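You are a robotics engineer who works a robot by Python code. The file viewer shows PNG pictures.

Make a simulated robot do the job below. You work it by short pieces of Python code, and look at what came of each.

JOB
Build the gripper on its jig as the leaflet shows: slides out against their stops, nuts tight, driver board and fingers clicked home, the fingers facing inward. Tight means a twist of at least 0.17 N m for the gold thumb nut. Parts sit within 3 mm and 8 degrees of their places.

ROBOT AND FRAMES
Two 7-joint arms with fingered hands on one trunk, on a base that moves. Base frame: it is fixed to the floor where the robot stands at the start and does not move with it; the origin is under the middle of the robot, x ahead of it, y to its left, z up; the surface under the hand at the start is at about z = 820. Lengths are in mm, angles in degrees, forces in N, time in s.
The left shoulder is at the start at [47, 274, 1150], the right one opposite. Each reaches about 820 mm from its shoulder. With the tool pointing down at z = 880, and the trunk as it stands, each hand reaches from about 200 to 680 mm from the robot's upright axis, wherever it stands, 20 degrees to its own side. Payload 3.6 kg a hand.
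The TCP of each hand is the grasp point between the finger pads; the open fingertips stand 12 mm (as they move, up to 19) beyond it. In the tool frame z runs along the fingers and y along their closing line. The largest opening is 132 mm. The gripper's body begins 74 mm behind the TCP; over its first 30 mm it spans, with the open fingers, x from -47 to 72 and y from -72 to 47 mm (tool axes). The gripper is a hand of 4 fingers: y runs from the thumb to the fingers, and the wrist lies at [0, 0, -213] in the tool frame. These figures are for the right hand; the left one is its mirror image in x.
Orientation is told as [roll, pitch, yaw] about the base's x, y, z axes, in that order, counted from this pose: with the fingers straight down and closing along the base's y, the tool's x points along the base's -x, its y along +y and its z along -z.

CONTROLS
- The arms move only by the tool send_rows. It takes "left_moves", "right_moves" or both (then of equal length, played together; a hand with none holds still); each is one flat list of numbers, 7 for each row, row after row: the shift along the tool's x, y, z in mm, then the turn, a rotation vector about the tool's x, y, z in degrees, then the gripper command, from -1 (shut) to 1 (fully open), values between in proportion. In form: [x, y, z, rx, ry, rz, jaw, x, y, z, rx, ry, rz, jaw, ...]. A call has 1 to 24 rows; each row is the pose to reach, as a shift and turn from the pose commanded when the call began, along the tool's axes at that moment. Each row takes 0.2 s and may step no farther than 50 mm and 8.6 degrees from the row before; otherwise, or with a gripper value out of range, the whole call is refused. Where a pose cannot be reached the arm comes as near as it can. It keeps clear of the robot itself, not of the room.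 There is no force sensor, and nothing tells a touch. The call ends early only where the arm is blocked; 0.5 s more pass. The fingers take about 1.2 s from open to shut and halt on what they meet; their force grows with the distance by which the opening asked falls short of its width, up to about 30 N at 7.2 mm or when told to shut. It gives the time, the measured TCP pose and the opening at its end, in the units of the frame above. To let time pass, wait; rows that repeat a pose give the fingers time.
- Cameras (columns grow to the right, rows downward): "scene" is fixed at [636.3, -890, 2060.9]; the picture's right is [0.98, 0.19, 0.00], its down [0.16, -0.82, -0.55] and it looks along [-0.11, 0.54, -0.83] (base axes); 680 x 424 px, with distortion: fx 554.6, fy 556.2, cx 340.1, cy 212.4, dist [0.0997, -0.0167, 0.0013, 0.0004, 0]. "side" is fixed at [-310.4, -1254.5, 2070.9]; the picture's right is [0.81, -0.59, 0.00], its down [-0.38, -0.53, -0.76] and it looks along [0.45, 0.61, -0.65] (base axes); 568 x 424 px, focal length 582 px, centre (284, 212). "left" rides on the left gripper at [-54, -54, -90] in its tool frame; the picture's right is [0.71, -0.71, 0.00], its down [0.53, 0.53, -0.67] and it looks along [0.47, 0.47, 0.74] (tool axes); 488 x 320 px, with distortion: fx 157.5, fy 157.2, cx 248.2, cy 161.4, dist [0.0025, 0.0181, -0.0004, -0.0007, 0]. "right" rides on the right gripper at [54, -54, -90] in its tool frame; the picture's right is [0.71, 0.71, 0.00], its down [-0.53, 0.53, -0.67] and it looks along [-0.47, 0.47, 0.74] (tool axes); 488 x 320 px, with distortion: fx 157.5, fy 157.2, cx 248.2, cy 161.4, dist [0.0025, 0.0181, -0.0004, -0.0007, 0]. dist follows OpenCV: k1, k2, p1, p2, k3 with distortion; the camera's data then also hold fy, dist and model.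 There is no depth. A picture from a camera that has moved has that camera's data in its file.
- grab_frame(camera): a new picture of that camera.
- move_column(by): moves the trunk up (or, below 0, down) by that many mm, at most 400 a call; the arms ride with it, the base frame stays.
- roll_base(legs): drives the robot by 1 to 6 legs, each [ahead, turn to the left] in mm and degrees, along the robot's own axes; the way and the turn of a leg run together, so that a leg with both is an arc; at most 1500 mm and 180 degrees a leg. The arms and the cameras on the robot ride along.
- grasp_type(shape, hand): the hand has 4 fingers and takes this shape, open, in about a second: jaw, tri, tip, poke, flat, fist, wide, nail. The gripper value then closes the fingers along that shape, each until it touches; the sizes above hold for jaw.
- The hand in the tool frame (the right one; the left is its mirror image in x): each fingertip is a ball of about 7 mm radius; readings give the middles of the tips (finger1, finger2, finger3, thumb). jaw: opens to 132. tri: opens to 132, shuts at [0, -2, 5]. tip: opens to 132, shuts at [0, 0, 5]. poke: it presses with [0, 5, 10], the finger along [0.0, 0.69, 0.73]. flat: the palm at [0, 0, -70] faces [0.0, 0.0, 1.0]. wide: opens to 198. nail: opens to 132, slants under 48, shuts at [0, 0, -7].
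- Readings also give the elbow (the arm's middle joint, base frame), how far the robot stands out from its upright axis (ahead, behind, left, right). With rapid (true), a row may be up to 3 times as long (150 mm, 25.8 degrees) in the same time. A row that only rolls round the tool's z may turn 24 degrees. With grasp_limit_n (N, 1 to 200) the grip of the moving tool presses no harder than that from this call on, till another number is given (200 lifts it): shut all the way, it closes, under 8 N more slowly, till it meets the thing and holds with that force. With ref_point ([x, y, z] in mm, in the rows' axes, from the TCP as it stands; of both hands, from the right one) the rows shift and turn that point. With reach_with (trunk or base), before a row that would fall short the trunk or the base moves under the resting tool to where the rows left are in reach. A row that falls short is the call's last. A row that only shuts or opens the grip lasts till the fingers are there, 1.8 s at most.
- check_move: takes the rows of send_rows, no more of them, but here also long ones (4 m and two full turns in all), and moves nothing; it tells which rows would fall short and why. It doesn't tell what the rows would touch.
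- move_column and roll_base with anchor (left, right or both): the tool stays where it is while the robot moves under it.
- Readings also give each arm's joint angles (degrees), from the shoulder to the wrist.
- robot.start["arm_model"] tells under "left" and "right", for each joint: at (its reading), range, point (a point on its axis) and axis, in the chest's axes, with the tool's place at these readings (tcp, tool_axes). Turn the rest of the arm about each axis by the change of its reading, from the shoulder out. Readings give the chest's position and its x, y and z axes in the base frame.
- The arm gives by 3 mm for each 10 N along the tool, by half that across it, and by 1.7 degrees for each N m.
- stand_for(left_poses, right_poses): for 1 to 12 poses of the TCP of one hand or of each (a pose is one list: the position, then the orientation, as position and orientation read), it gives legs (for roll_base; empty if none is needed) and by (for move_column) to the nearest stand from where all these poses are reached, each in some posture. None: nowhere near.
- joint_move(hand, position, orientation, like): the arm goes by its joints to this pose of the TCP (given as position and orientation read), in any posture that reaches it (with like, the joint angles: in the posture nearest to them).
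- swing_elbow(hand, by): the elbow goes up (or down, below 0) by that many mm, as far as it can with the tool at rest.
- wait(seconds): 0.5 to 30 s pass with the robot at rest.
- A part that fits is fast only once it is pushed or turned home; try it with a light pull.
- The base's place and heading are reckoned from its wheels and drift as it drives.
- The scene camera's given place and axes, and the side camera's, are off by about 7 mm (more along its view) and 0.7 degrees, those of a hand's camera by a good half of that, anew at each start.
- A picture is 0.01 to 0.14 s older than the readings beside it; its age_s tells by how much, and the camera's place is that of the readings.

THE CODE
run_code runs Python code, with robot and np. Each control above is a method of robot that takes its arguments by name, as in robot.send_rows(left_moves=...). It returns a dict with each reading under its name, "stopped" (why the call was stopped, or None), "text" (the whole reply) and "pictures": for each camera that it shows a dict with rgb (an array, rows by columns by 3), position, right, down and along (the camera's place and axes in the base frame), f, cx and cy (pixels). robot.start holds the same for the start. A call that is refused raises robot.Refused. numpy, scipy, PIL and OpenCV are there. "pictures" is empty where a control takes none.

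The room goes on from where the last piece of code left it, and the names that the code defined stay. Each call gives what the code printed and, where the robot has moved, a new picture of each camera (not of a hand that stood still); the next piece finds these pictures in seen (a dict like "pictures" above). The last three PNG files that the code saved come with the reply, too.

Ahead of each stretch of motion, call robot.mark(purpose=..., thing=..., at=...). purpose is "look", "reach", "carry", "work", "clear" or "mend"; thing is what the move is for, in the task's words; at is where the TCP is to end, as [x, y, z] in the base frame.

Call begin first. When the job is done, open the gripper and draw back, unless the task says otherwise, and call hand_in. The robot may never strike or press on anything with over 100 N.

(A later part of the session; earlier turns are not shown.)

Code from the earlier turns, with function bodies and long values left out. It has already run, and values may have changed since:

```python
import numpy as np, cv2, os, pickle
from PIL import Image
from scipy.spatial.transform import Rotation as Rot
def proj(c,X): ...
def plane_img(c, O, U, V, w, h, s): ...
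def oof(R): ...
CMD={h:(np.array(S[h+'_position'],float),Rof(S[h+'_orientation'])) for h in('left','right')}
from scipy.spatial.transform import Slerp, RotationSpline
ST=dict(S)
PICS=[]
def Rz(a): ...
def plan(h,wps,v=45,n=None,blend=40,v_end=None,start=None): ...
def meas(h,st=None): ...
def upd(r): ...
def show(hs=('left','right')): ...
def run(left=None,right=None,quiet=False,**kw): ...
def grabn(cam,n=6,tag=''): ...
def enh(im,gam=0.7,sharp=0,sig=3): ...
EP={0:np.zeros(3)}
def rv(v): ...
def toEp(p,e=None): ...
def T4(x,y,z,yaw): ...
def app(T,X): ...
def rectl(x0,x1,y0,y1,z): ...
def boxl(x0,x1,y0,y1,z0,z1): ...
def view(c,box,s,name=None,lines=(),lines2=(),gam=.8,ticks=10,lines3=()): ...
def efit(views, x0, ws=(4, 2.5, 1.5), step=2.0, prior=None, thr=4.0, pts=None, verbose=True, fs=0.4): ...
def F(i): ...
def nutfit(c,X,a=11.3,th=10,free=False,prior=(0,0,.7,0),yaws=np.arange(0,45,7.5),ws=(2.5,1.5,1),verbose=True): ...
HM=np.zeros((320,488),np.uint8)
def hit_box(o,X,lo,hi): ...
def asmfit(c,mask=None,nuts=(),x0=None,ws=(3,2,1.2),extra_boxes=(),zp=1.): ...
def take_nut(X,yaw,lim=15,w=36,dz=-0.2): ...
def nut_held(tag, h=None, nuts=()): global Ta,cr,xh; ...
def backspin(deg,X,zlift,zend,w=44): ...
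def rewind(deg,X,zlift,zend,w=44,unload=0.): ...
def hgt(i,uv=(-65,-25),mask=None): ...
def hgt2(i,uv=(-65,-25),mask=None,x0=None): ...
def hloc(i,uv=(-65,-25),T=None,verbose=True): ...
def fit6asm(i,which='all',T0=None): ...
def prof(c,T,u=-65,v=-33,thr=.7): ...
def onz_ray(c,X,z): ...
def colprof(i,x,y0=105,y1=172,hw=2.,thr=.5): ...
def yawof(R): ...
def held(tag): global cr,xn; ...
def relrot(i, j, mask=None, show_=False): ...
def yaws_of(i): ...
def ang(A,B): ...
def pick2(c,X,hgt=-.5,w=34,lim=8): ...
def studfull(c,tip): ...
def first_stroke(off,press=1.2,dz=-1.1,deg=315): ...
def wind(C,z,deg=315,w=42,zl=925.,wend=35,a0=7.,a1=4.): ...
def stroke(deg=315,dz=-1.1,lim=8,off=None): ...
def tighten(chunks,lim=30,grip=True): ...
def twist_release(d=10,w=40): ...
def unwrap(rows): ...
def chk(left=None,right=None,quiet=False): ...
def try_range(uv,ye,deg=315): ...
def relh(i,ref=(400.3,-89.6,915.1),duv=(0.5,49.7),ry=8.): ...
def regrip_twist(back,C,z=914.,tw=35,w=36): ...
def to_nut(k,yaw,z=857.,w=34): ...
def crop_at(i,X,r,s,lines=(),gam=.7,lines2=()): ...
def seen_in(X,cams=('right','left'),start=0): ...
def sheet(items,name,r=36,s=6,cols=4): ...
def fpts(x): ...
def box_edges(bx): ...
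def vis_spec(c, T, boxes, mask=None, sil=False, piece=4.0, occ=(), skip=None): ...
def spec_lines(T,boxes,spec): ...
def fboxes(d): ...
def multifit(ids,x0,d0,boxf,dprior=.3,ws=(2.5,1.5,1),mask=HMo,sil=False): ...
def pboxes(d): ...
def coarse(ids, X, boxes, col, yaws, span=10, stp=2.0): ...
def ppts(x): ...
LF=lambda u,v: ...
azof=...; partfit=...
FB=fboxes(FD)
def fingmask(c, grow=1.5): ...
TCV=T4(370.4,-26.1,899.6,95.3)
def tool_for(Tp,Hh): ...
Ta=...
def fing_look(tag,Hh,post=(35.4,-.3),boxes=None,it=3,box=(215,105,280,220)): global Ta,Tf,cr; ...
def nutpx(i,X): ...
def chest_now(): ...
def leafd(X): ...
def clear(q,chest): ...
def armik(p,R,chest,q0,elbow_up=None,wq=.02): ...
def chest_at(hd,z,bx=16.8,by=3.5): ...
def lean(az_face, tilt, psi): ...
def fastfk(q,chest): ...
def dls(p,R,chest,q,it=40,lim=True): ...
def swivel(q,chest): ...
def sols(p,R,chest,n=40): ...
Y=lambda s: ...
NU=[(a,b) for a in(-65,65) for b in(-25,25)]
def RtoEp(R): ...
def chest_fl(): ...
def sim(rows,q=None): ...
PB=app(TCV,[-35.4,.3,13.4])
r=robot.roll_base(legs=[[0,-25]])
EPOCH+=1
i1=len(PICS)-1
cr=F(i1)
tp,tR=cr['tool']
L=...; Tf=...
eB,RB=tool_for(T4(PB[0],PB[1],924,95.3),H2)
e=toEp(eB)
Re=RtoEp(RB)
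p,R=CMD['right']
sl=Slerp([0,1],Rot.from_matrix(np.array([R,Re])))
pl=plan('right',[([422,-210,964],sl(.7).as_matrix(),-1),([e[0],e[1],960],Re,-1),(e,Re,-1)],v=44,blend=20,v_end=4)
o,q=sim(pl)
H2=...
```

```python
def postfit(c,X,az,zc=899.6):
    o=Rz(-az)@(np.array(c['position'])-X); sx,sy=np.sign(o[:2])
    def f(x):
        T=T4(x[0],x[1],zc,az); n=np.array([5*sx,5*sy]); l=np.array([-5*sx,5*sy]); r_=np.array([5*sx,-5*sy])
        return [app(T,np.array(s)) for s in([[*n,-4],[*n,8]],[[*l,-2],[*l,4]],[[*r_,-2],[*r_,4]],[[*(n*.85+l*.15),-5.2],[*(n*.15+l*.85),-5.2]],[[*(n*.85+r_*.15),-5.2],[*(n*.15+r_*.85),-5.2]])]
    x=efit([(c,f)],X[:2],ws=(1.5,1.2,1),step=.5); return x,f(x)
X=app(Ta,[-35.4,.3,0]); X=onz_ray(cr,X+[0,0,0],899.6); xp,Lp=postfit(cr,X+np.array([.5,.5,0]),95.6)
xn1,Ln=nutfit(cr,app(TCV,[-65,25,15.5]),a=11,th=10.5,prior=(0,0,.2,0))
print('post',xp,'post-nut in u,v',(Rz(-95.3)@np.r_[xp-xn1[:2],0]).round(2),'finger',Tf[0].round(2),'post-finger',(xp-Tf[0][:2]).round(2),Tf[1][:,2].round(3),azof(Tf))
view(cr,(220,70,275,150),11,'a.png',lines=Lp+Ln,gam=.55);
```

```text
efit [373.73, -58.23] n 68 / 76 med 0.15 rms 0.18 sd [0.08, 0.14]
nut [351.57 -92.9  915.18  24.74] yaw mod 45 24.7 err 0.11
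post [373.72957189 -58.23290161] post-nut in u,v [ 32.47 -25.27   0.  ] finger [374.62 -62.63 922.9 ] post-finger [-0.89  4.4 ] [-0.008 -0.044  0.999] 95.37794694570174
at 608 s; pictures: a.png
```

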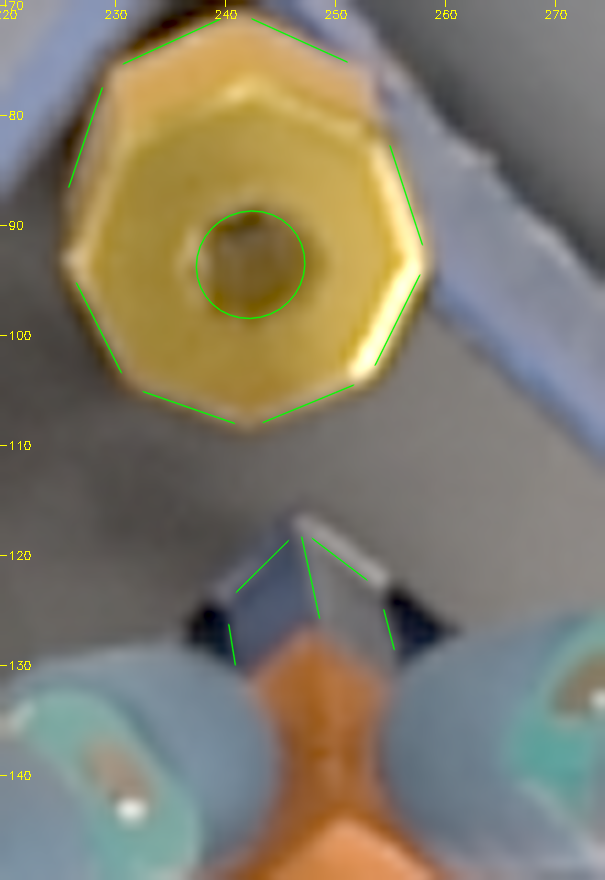

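```python
for i in range(236,len(PICS)): print(i,PICS[i].get('tag'),PICS[i]['cam'])
def topview(i,T,z,box=(-80,80,-40,40),s=7,lines=()):
    c=F(i); cc=dict(c); im=plane_img(cc,app(T,[box[1],box[2],z]),-T[1][:,0],T[1][:,1],box[1]-box[0],box[3]-box[2],s); im=np.ascontiguousarray(enh(im.astype(np.float32),.6))
    for u in range(box[0],box[1]+1,10):
        X=int((box[1]-u)*s); cv2.line(im,(X,0),(X,8),(255,255,0)); cv2.putText(im,str(u),(X-10,22),0,.4,(255,255,0))
    for l in lines:
        l=np.asarray(l); cv2.polylines(im,[np.round(np.c_[(box[1]-l[:,0])*s,(l[:,1]-box[2])*s]*16).astype(np.int32)],False,(0,255,0),1,cv2.LINE_AA,4)
    return im
T205,_=asmfit(F(205),nuts=NU); ls=[rectl(30.4,40.4,-5.3,4.7,0),rectl(-40.4,-30.4,-4.7,5.3,0)]
Image.fromarray(np.vstack([topview(205,T205,11.9,lines=ls),topview(205,T205,0,lines=[rectl(-43,43,-7.8,7.8,0)])])).save('a.png')
ims=[]
for i in(253,254):
    T,_=asmfit(F(i),mask=HM,nuts=NU,ws=(7,5,3,2,1.2),zp=3); L=[app(T,l) for l in boxl(-40.4,-30.4,-4.7,5.3,0,11.9)+[rectl(-43,43,-7.8,7.8,0)]]+spec_lines((app(T,[35.4,-.3,1.3]),T[1]@Rz(180)),FB,vis_spec(F(i),(app(T,[35.4,-.3,1.3]),T[1]@Rz(180)),FB))
    ims.append(view(F(i),(405,55,488,155),10,lines=L,gam=.6))
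Image.fromarray(np.hstack(ims)).save('b.png')
```

```text
236 released right
237 before fingers scene
238 before fingers side
239 finger hover right
240 finger gripped right
241 finger over post right
242 finger entering right
243 finger lowered right
244 finger pressed right
245 finger pulled right
246 finger pulled 2 right
247 finger released right
248 before turn right
249 after turn right
250 far finger hover right
251 far finger ready right
252 far finger gripped right
253 before turn back right
254 after turn back right
255 after turn back right
256 finger 2 over post right
efit [369.85, -26.21, 899.42, 95.17] n 245 / 246 med 0.32 rms 0.44 sd [0.04, 0.07, 0.08, 0.05]
efit [371.11, -27.54, 899.44, 95.08] n 411 / 429 med 0.18 rms 0.31 sd [0.08, 0.15, 0.15, 0.04]
efit [370.66, -28.84, 898.26, 94.95] n 410 / 429 med 0.12 rms 0.31 sd [0.1, 0.17, 0.18, 0.04]
at 608 s; pictures: a.png, b.png
```

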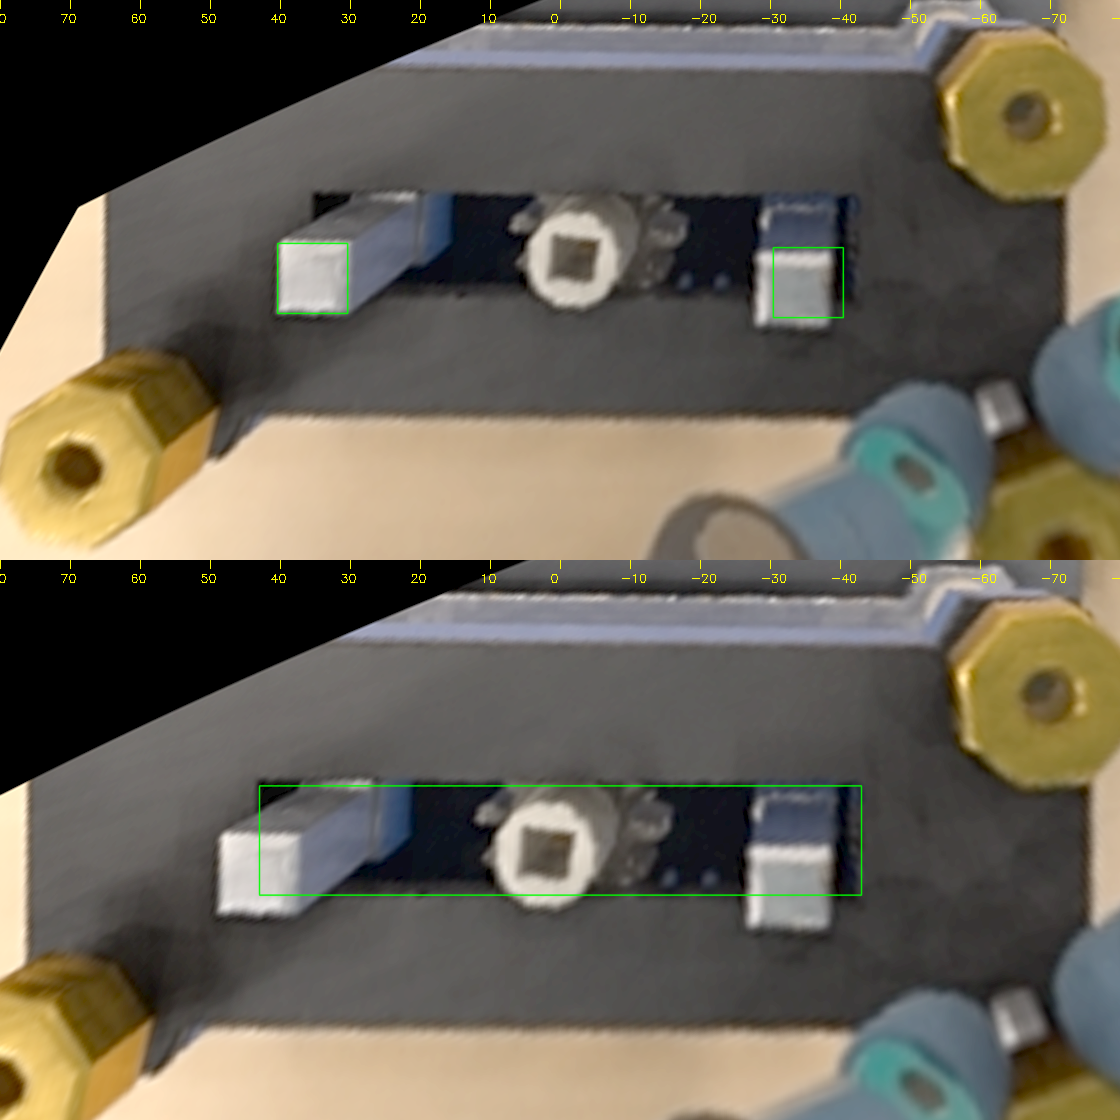

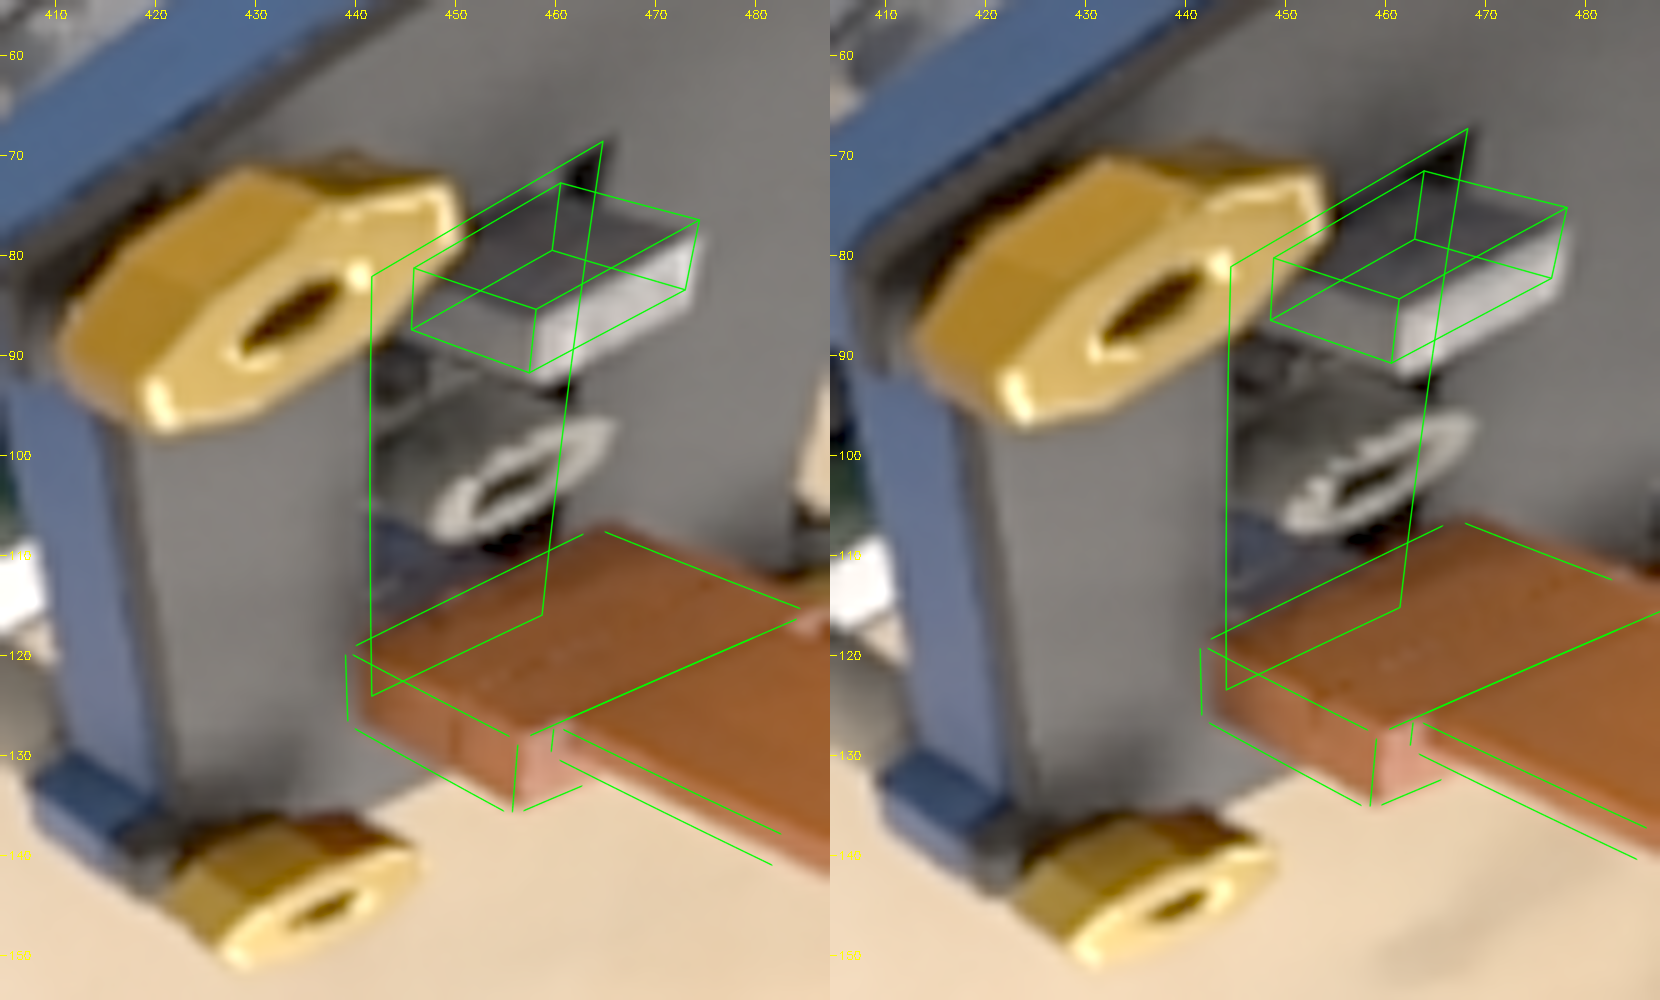

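```python
def align(Tp,target_xy,az,dz,gain=.85,n=3,g=-1):
    # turn the held part upright about its foot and bring the foot over target_xy
    p,R=CMD['right']; tp=cr['tool'][0]; dR=Rz(az)@Tp[1].T; E=Rz(-EP[EPOCH][2])
    d=(Tp[0]+dR@(tp-Tp[0])-tp)+np.r_[(np.array(target_xy)-Tp[0][:2])*gain,dz]; rv_=Rot.from_matrix(E@dR@E.T).as_rotvec(degrees=True); d=E@d
    print('shift',d.round(2),'turn',rv_.round(1)); return [(p+d*[min(1,(k+1)/(n-1)),min(1,(k+1)/(n-1)),(k+1)/n],rv(rv_*min(1,(k+1)/(n-1)))@R,g) for k in range(n)]
run(right=align(Tf,xp,95.5,-6.)); print(ST['right_fingertips'])
H2=fing_look('finger 2 over post 2',H2,it=2,box=(205,95,295,220)); xp2,Lp=postfit(cr,np.r_[xp,899.6],95.6); xn1,Ln=nutfit(cr,app(TCV,[-65,25,15.5]),a=11,th=10.5,prior=(0,0,2,0))
xq=xn1[:2]+(Rz(95.3)@[32.3,-25.2,0])[:2]
print('post',xp2,'by nut',xq,'post-finger',(xp2-Tf[0][:2]).round(2),(xq-Tf[0][:2]).round(2),Tf[1][:,2].round(3),azof(Tf))
view(cr,(220,90,275,150),13,'b.png',lines=Lp,gam=.55);
```

```text
shift [-0.57  4.56 -5.97] turn [-2.5  0.5  0.1]
right t 609.0 pos [370.7 -60.5 937.2] ori [7.5, 1.0, 3.5] w 18.0 | meas-cmd [-1.7 -0.2  0.8] [-0.  -0.  -0.3] q [60.3, 44.6, -52.1, 130.7, 80.6, -99.1, 7.9]
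[[15.0, -0.2, 5.1], [-0.5, 13.5, 5.4], [-14.8, -0.5, 4.4], [0.1, -14.3, 5.0]]
efit [-0.08, -0.18, 0.02, 0.02, -0.28, 0.11] n 192 / 230 med 0.22 rms 0.33 sd [0.14, 0.16, 0.41, 0.17, 0.33, 0.22]
efit [-0.13, -0.05, 0.13, 0.06, 0.07, 0.07] n 187 / 233 med 0.22 rms 0.32 sd [0.13, 0.15, 0.41, 0.17, 0.32, 0.21]
efit [371.21, -25.55, 899.76, 94.62] n 152 / 208 med 0.31 rms 0.5 sd [0.11, 0.08, 0.26, 0.1]
257 z 917.98 in assembly frame [-31.58   2.65  18.22] up [ 0.005 -0.     1.   ] az 0.9 in tool [-0.13 -2.43 18.4 ] [ 0.016  0.135 -0.991]
efit [372.46, -58.97] n 41 / 76 med 0.24 rms 0.4 sd [0.11, 0.12]
nut [350.05 -91.42 915.32  24.58] yaw mod 45 24.6 err 0.19
post [372.46420619 -58.96701478] by nut [372.1610219  -56.93333591] post-finger [ 1.35 -1.73] [1.05 0.3 ] [-0.     0.005  1.   ] 95.48456447384162
at 609 s; pictures: scene, right, side, a.png, b.png
```

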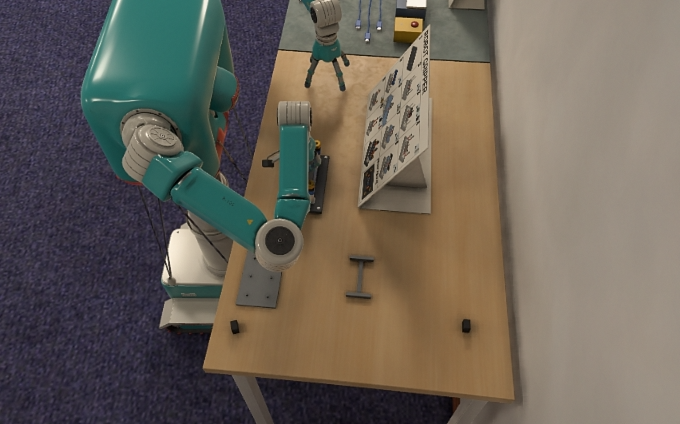

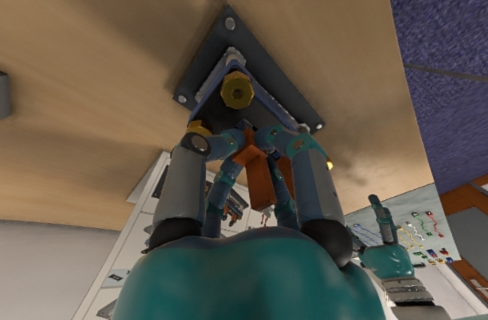

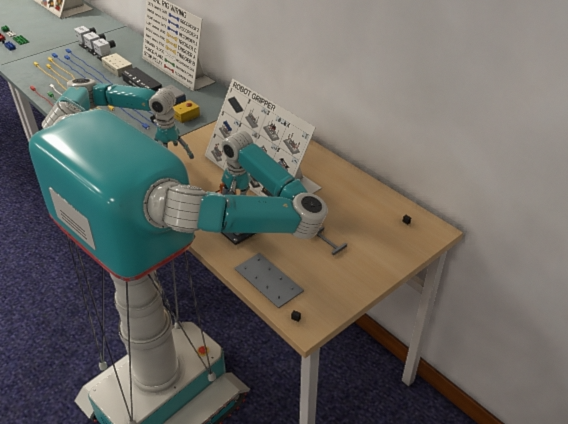

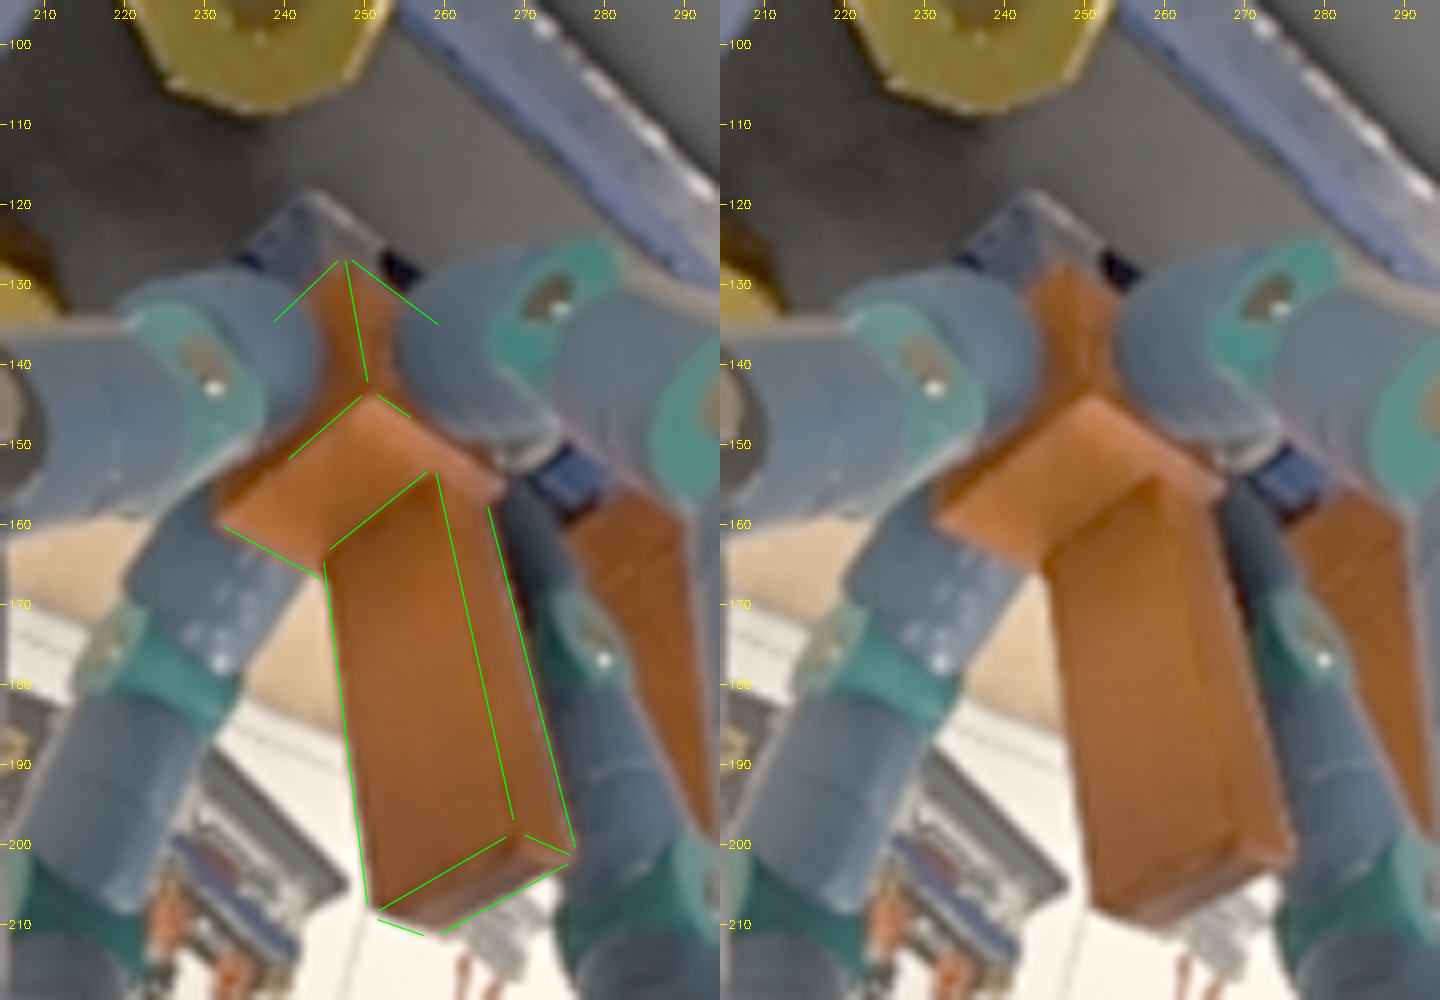

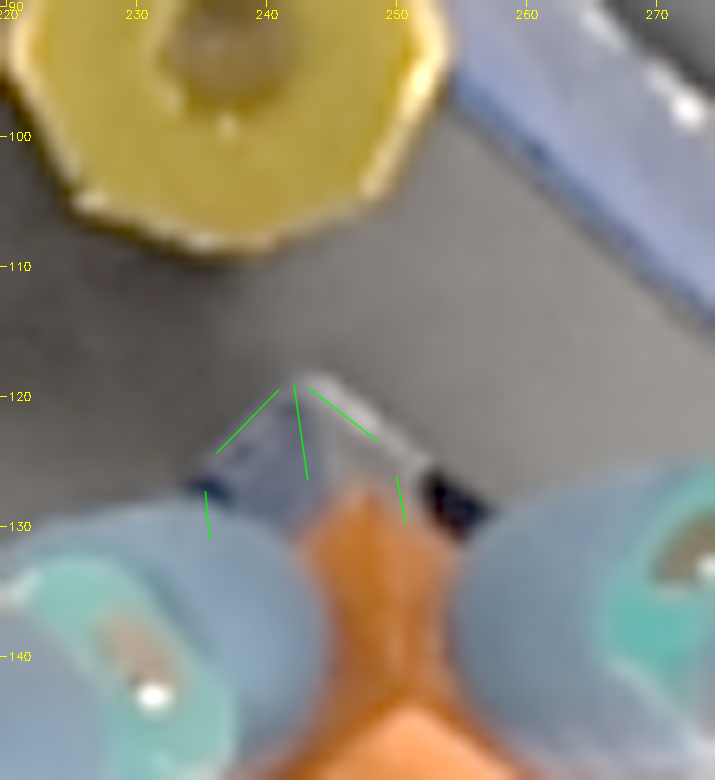

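```python
xp2,Lp=postfit(cr,np.r_[xq,899.6],95.6); print((xp2-Tf[0][:2]).round(2)); tg_=(xp2+xq)/2
if np.linalg.norm(xp2-xq)<1.2:
    p,R=CMD['right']; d=np.r_[(tg_-Tf[0][:2])*.6,0]; print(d)
    run(right=[(p+d+[0,0,-z],R,-1) for z in(2,4.5,7,9.5,11.5)]); print(ST['right_fingertips']); H2=fing_look('finger 2 entering',H2,it=3,box=(205,95,295,220))
```

```text
efit [372.32, -56.92] n 60 / 76 med 0.12 rms 0.37 sd [0.09, 0.15]
[1.21 0.31]
[0.67586583 0.18576074 0.        ]
right t 610.5 pos [373.7 -61.8 925.3] ori [7.6, 1.0, 3.5] w 17.2 | meas-cmd [ 0.6 -1.7  0.4] [ 0.1 -0.  -0.3] q [59.3, 44.5, -53.1, 130.2, 78.9, -98.3, 7.1]
[[12.8, 0.3, 3.8], [-0.3, 12.5, 3.7], [-12.6, 0.4, 4.2], [-0.4, -11.8, 3.7]]
efit [-0.95, 0.04, -5.3, 0.3, 2.26, 1.27] n 154 / 211 med 0.17 rms 0.35 sd [0.14, 0.16, 0.5, 0.18, 0.37, 0.25]
efit [0.01, 0.3, -0.31, 0.23, 1.2, -0.61] n 162 / 211 med 0.2 rms 0.35 sd [0.14, 0.17, 0.42, 0.19, 0.32, 0.23]
efit [-0.0, 0.0, 0.01, 0.01, 0.04, -0.02] n 162 / 211 med 0.21 rms 0.36 sd [0.14, 0.17, 0.42, 0.19, 0.32, 0.23]
efit [370.77, -23.72, 898.62, 95.39] n 145 / 196 med 0.22 rms 0.49 sd [0.12, 0.07, 0.22, 0.07]
258 z 907.95 in assembly frame [-33.57   1.32   9.32] up [-0.058 -0.006  0.998] az -5.5 in tool [ 0.79 -1.96 17.94] [ 0.009  0.073 -0.997]
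at 611 s; pictures: scene, right, side, a.png
```

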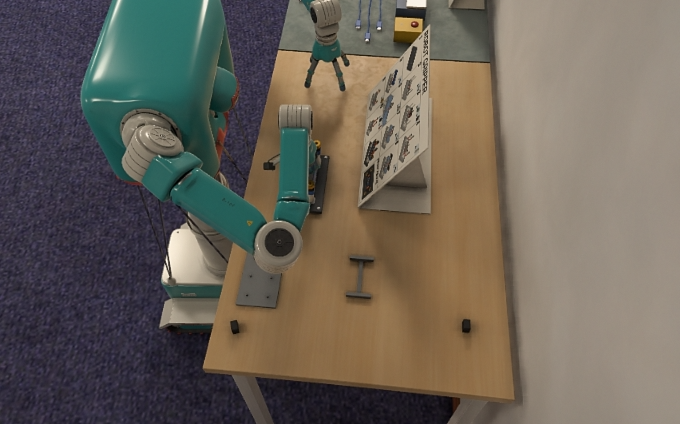

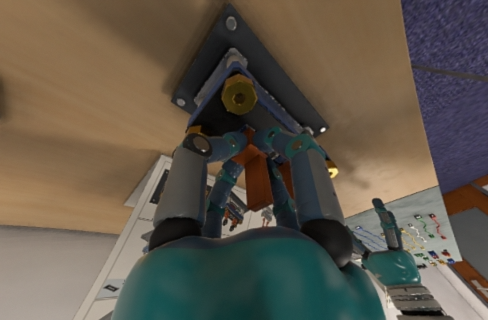

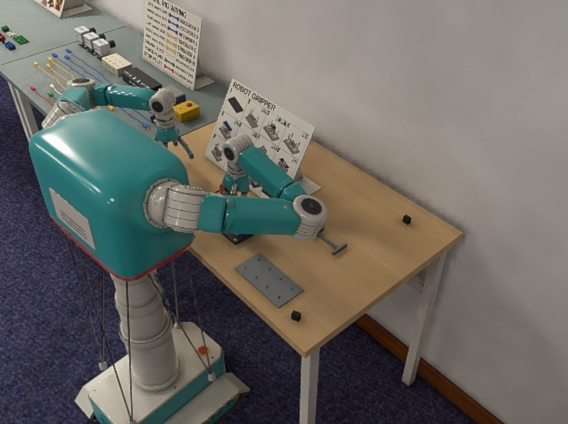

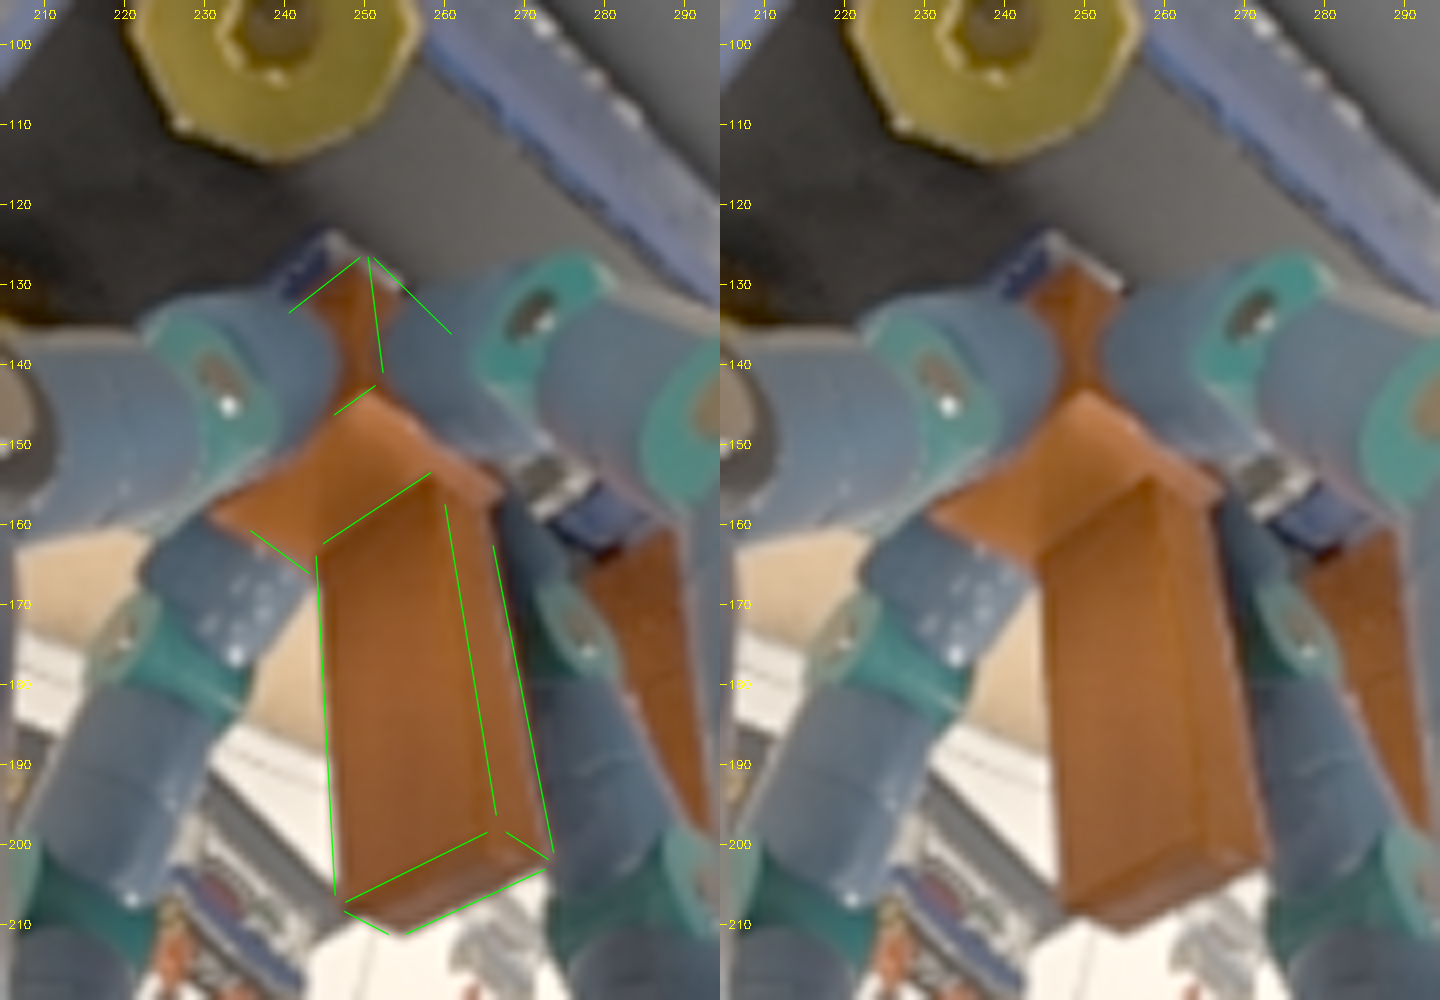

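```python
robot.mark(purpose='work',thing='orange finger',at=[374.,-63.,917.])
p,R=CMD['right']; up_=Tf[1][:,2]; rv_=np.degrees(np.cross(up_,[0,0,1]))+[0,0,3.]; piv=Tf[0]+up_*12; tp=cr['tool'][0]
pp=p+(piv+rv(rv_)@(tp-piv)-tp)+[0,-.3,0]; R2=rv(rv_)@R; print((pp-p).round(2),oof(R2))
run(right=[((p+pp)/2,rv(rv_/2)@R,-1),(pp-[0,0,1],R2,-1),(pp-[0,0,3],R2,-1),(pp-[0,0,5],R2,-1),(pp-[0,0,7],R2,-1)],grasp_limit_n=25); print(ST['right_fingertips'])
H2=fing_look('finger 2 lowered',H2,it=3,box=(205,95,295,220)); xn1,Ln=nutfit(cr,app(TCV,[-65,25,15.5]),a=11,th=10.5,prior=(0,0,.2,0)); print('from the nut',(Rz(-95.3)@(Tf[0]-xn1[:3])).round(2))
```

```text
[-0.1   0.1  -0.02] [4.17087989 0.67028303 6.76730938]
right t 612.1 pos [374.4 -59.9 920.1] ori [4.5, 0.8, 6.7] w 16.8 | meas-cmd [1.4 0.1 2.2] [ 0.3  0.2 -0.1] q [63.6, 44.7, -58.5, 128.9, 79.8, -96.7, 5.5]
[[12.1, 0.4, 4.6], [0.3, 11.2, 3.9], [-11.8, 0.4, 3.6], [0.5, -11.1, 3.5]]
efit [-0.03, 0.35, 1.07, -0.13, -0.32, -0.08] n 138 / 206 med 0.17 rms 0.26 sd [0.18, 0.18, 0.44, 0.2, 0.32, 0.22]
efit [0.04, 0.01, -0.02, -0.01, -0.03, -0.01] n 139 / 206 med 0.15 rms 0.27 sd [0.17, 0.18, 0.43, 0.2, 0.32, 0.22]
efit [-0.06, 0.01, -0.05, 0.01, 0.03, 0.04] n 138 / 206 med 0.16 rms 0.25 sd [0.18, 0.18, 0.43, 0.2, 0.32, 0.22]
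efit [369.55, -24.24, 900.46, 95.72] n 259 / 294 med 0.14 rms 0.38 sd [0.04, 0.06, 0.2, 0.04]
259 z 901.71 in assembly frame [-33.3   -0.63   1.26] up [ 0.    -0.003  1.   ] az -1.6 in tool [ 0.8  -1.61 18.1 ] [ 0.01   0.079 -0.997]
nut [351.   -92.45 916.21  24.77] yaw mod 45 24.8 err 0.15
from the nut [ 32.92 -25.65 -14.5 ]
at 612 s; pictures: scene, right, side, a.png
```

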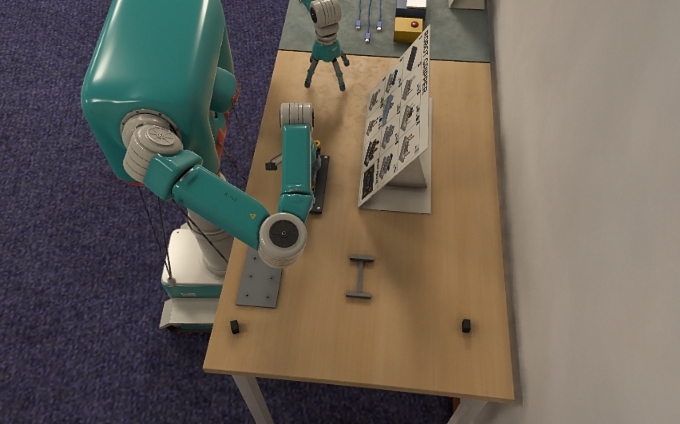

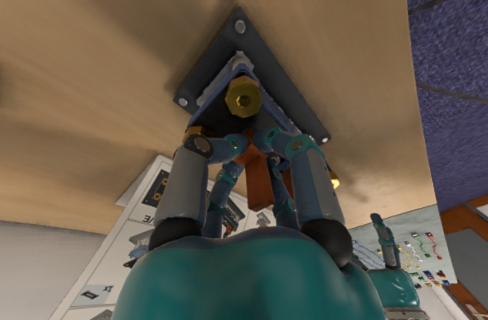

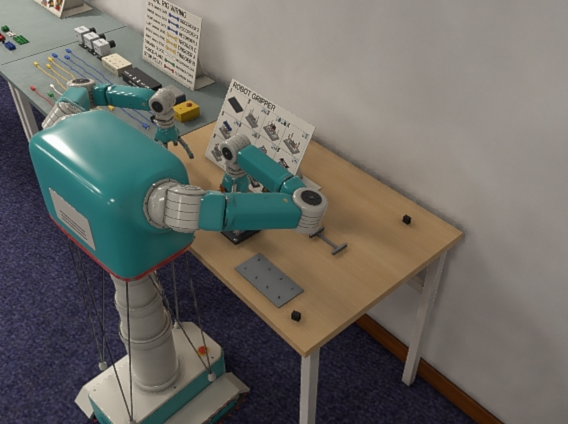

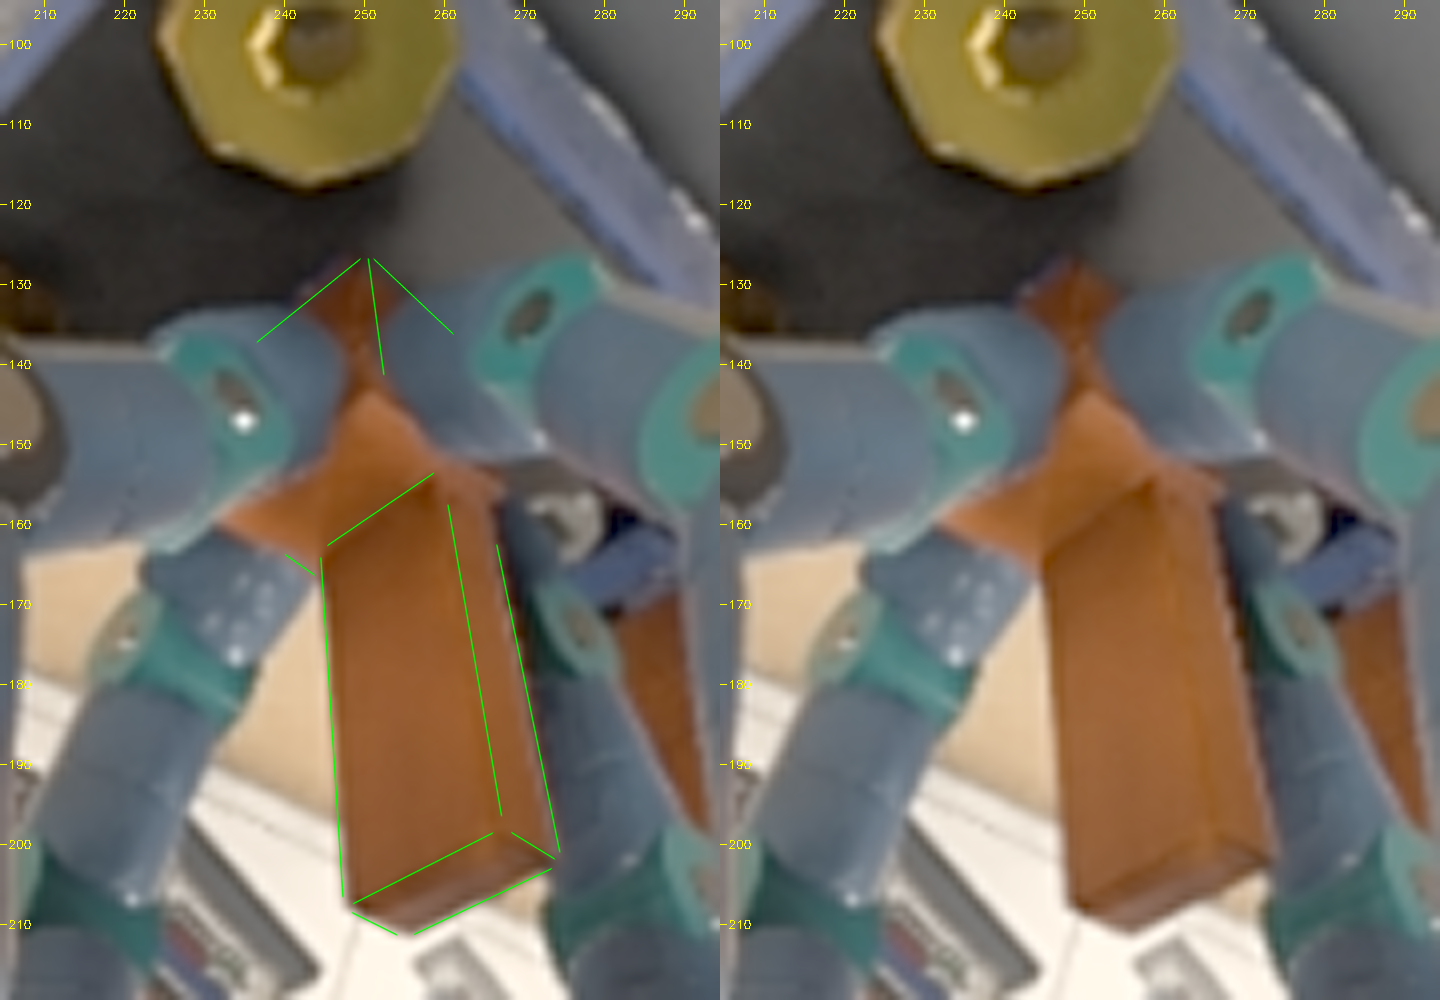

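```python
def from_nut():
    x,_=nutfit(cr,app(TCV,[-65,25,15.5]),a=11,th=10.5,prior=(0,0,.2,0),verbose=False); print('from the nut',(Rz(-95.3)@(Tf[0]-x[:3])).round(2),'nut',x.round(2),'px',proj(cr,[x[:3]])[0].round(2))
p,R=CMD['right']; p=p+[-.5,0,0]; run(right=[(p-[0,0,z],R,-1) for z in(2,4,6,6.5,6.5)]); H2=fing_look('finger 2 pressed',H2,it=1,box=(205,95,295,220)); from_nut()
robot.mark(purpose='work',thing='slide',at=[374.,-63.,919.])
u_=Rz(94.8)@[-1,0,0]; run(right=[(p-[0,0,3],R,-1),(p+u_*1,R,-1),(p+u_*2+[0,0,.5],R,-1),(p+u_*3+[0,0,.5],R,-1)]); H2=fing_look('slide 2 out',H2,it=2,box=(205,95,295,220)); from_nut()
```

```text
right t 613.3 pos [374.2 -60.  919.8] ori [4.6, 0.2, 6.7] w 16.7 | meas-cmd [1.7 0.  8.4] [ 0.5 -0.4 -0.1] q [63.5, 44.8, -58.6, 129.2, 79.2, -96.6, 5.6]
efit [-0.07, -0.07, 0.19, 0.15, 0.01, 0.44] n 143 / 207 med 0.16 rms 0.29 sd [0.18, 0.17, 0.42, 0.19, 0.3, 0.22]
efit [369.92, -26.56, 900.81, 95.72] n 222 / 294 med 0.08 rms 0.39 sd [0.04, 0.07, 0.21, 0.04]
260 z 901.45 in assembly frame [-30.87  -0.51   0.64] up [-0.003 -0.002  1.   ] az -1.4 in tool [ 0.87 -1.66 17.94] [ 0.002  0.078 -0.997]
from the nut [ 32.82 -25.36 -14.48] nut [351.28 -92.25 915.94  23.32] px [243.67 101.85]
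right t 614.5 pos [373.3 -63.  919.4] ori [4.4, 0.5, 6.4] w 16.9 | meas-cmd [ 0.6 -0.   1. ] [ 0.2 -0.1 -0.4] q [63.5, 45.1, -58.5, 129.6, 79.6, -96.8, 5.9]
efit [0.03, -0.02, 0.2, -0.06, 0.22, -0.36] n 147 / 206 med 0.19 rms 0.29 sd [0.18, 0.17, 0.43, 0.21, 0.3, 0.23]
efit [-0.05, -0.07, 0.03, 0.09, 0.03, 0.01] n 147 / 206 med 0.19 rms 0.3 sd [0.18, 0.17, 0.44, 0.2, 0.3, 0.23]
efit [369.2, -24.15, 900.26, 95.7] n 255 / 296 med 0.15 rms 0.36 sd [0.04, 0.06, 0.18, 0.04]
261 z 901.16 in assembly frame [-35.95   0.24   0.9 ] up [-0.002  0.     1.   ] az -1.4 in tool [ 0.91 -1.75 17.91] [ 0.009  0.074 -0.997]
from the nut [ 30.21 -24.71 -14.13] nut [350.72 -92.32 915.29  23.56] px [245.43 104.74]
at 615 s; pictures: scene, side, a.png
```

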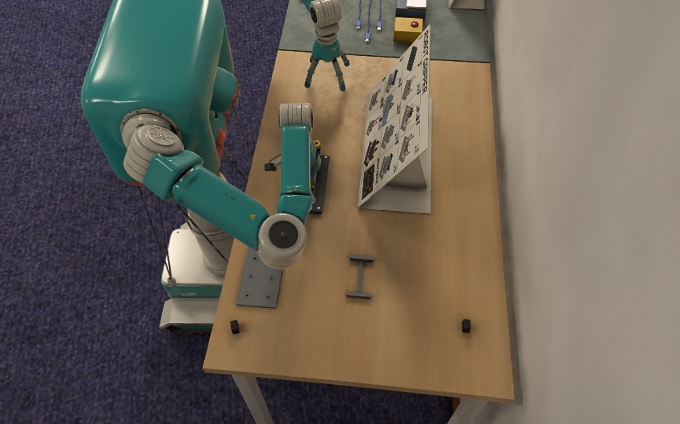

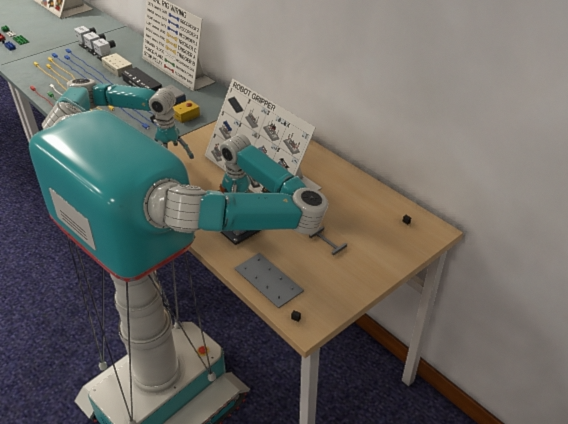

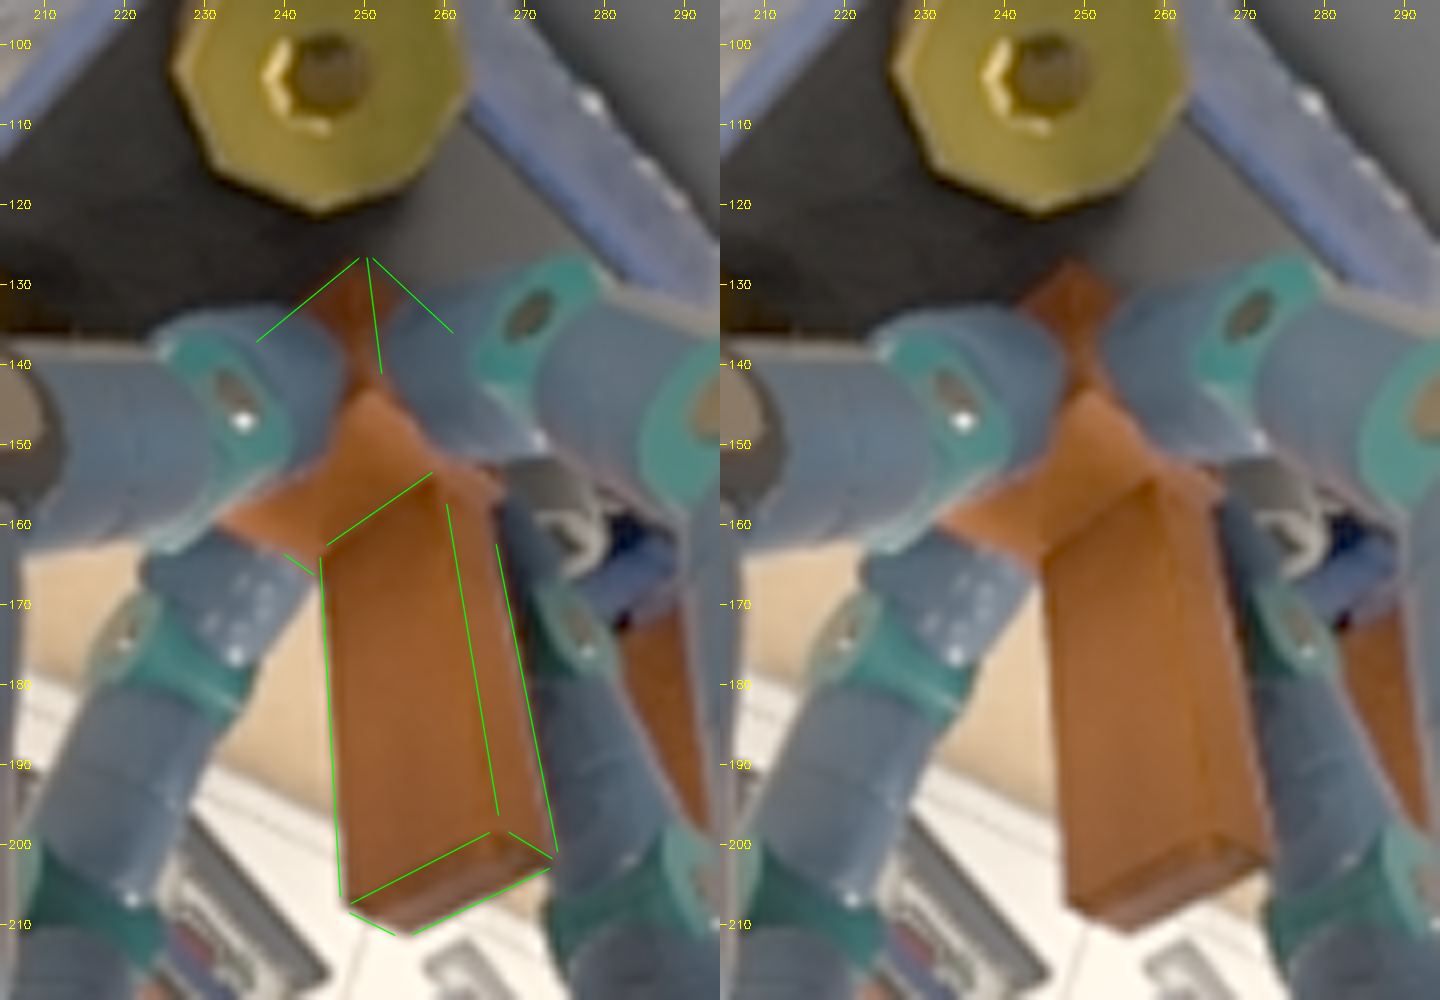

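```python
p,R=CMD['right']; run(right=[(p+u_*1,R,-1),(p+u_*2.2,R,-1),(p+u_*2.2,R,-1)]); H2=fing_look('slide 2 out 2',H2,it=2,box=(205,95,295,220)); from_nut()
a=view(F(len(PICS)-2),(255,140,330,215),10,gam=.5); b=view(cr,(255,140,330,215),10,gam=.5); Image.fromarray(np.hstack([a,b])).save('b.png')
```

```text
right t 615.3 pos [373.4 -63.4 919.4] ori [4.5, 0.5, 6.5] w 16.9 | meas-cmd [0.5 1.8 1. ] [ 0.3 -0.1 -0.3] q [63.4, 45.3, -58.4, 129.6, 79.7, -96.6, 5.7]
efit [0.03, 0.08, -0.28, -0.11, 0.01, -0.0] n 147 / 206 med 0.2 rms 0.29 sd [0.18, 0.17, 0.44, 0.2, 0.31, 0.23]
efit [0.0, -0.0, 0.05, 0.06, 0.08, -0.04] n 147 / 206 med 0.2 rms 0.29 sd [0.17, 0.17, 0.43, 0.21, 0.31, 0.23]
efit [369.78, -24.02, 900.56, 95.74] n 241 / 296 med 0.16 rms 0.36 sd [0.04, 0.06, 0.2, 0.04]
262 z 901.61 in assembly frame [-36.02   0.2    1.04] up [-0.006  0.001  1.   ] az -1.6 in tool [ 0.87 -1.67 17.96] [ 0.01   0.072 -0.997]
from the nut [ 30.32 -24.78 -14.31] nut [351.31 -92.36 915.92  24.41] px [245.59 104.88]
at 615 s; pictures: scene, side, a.png, b.png
```

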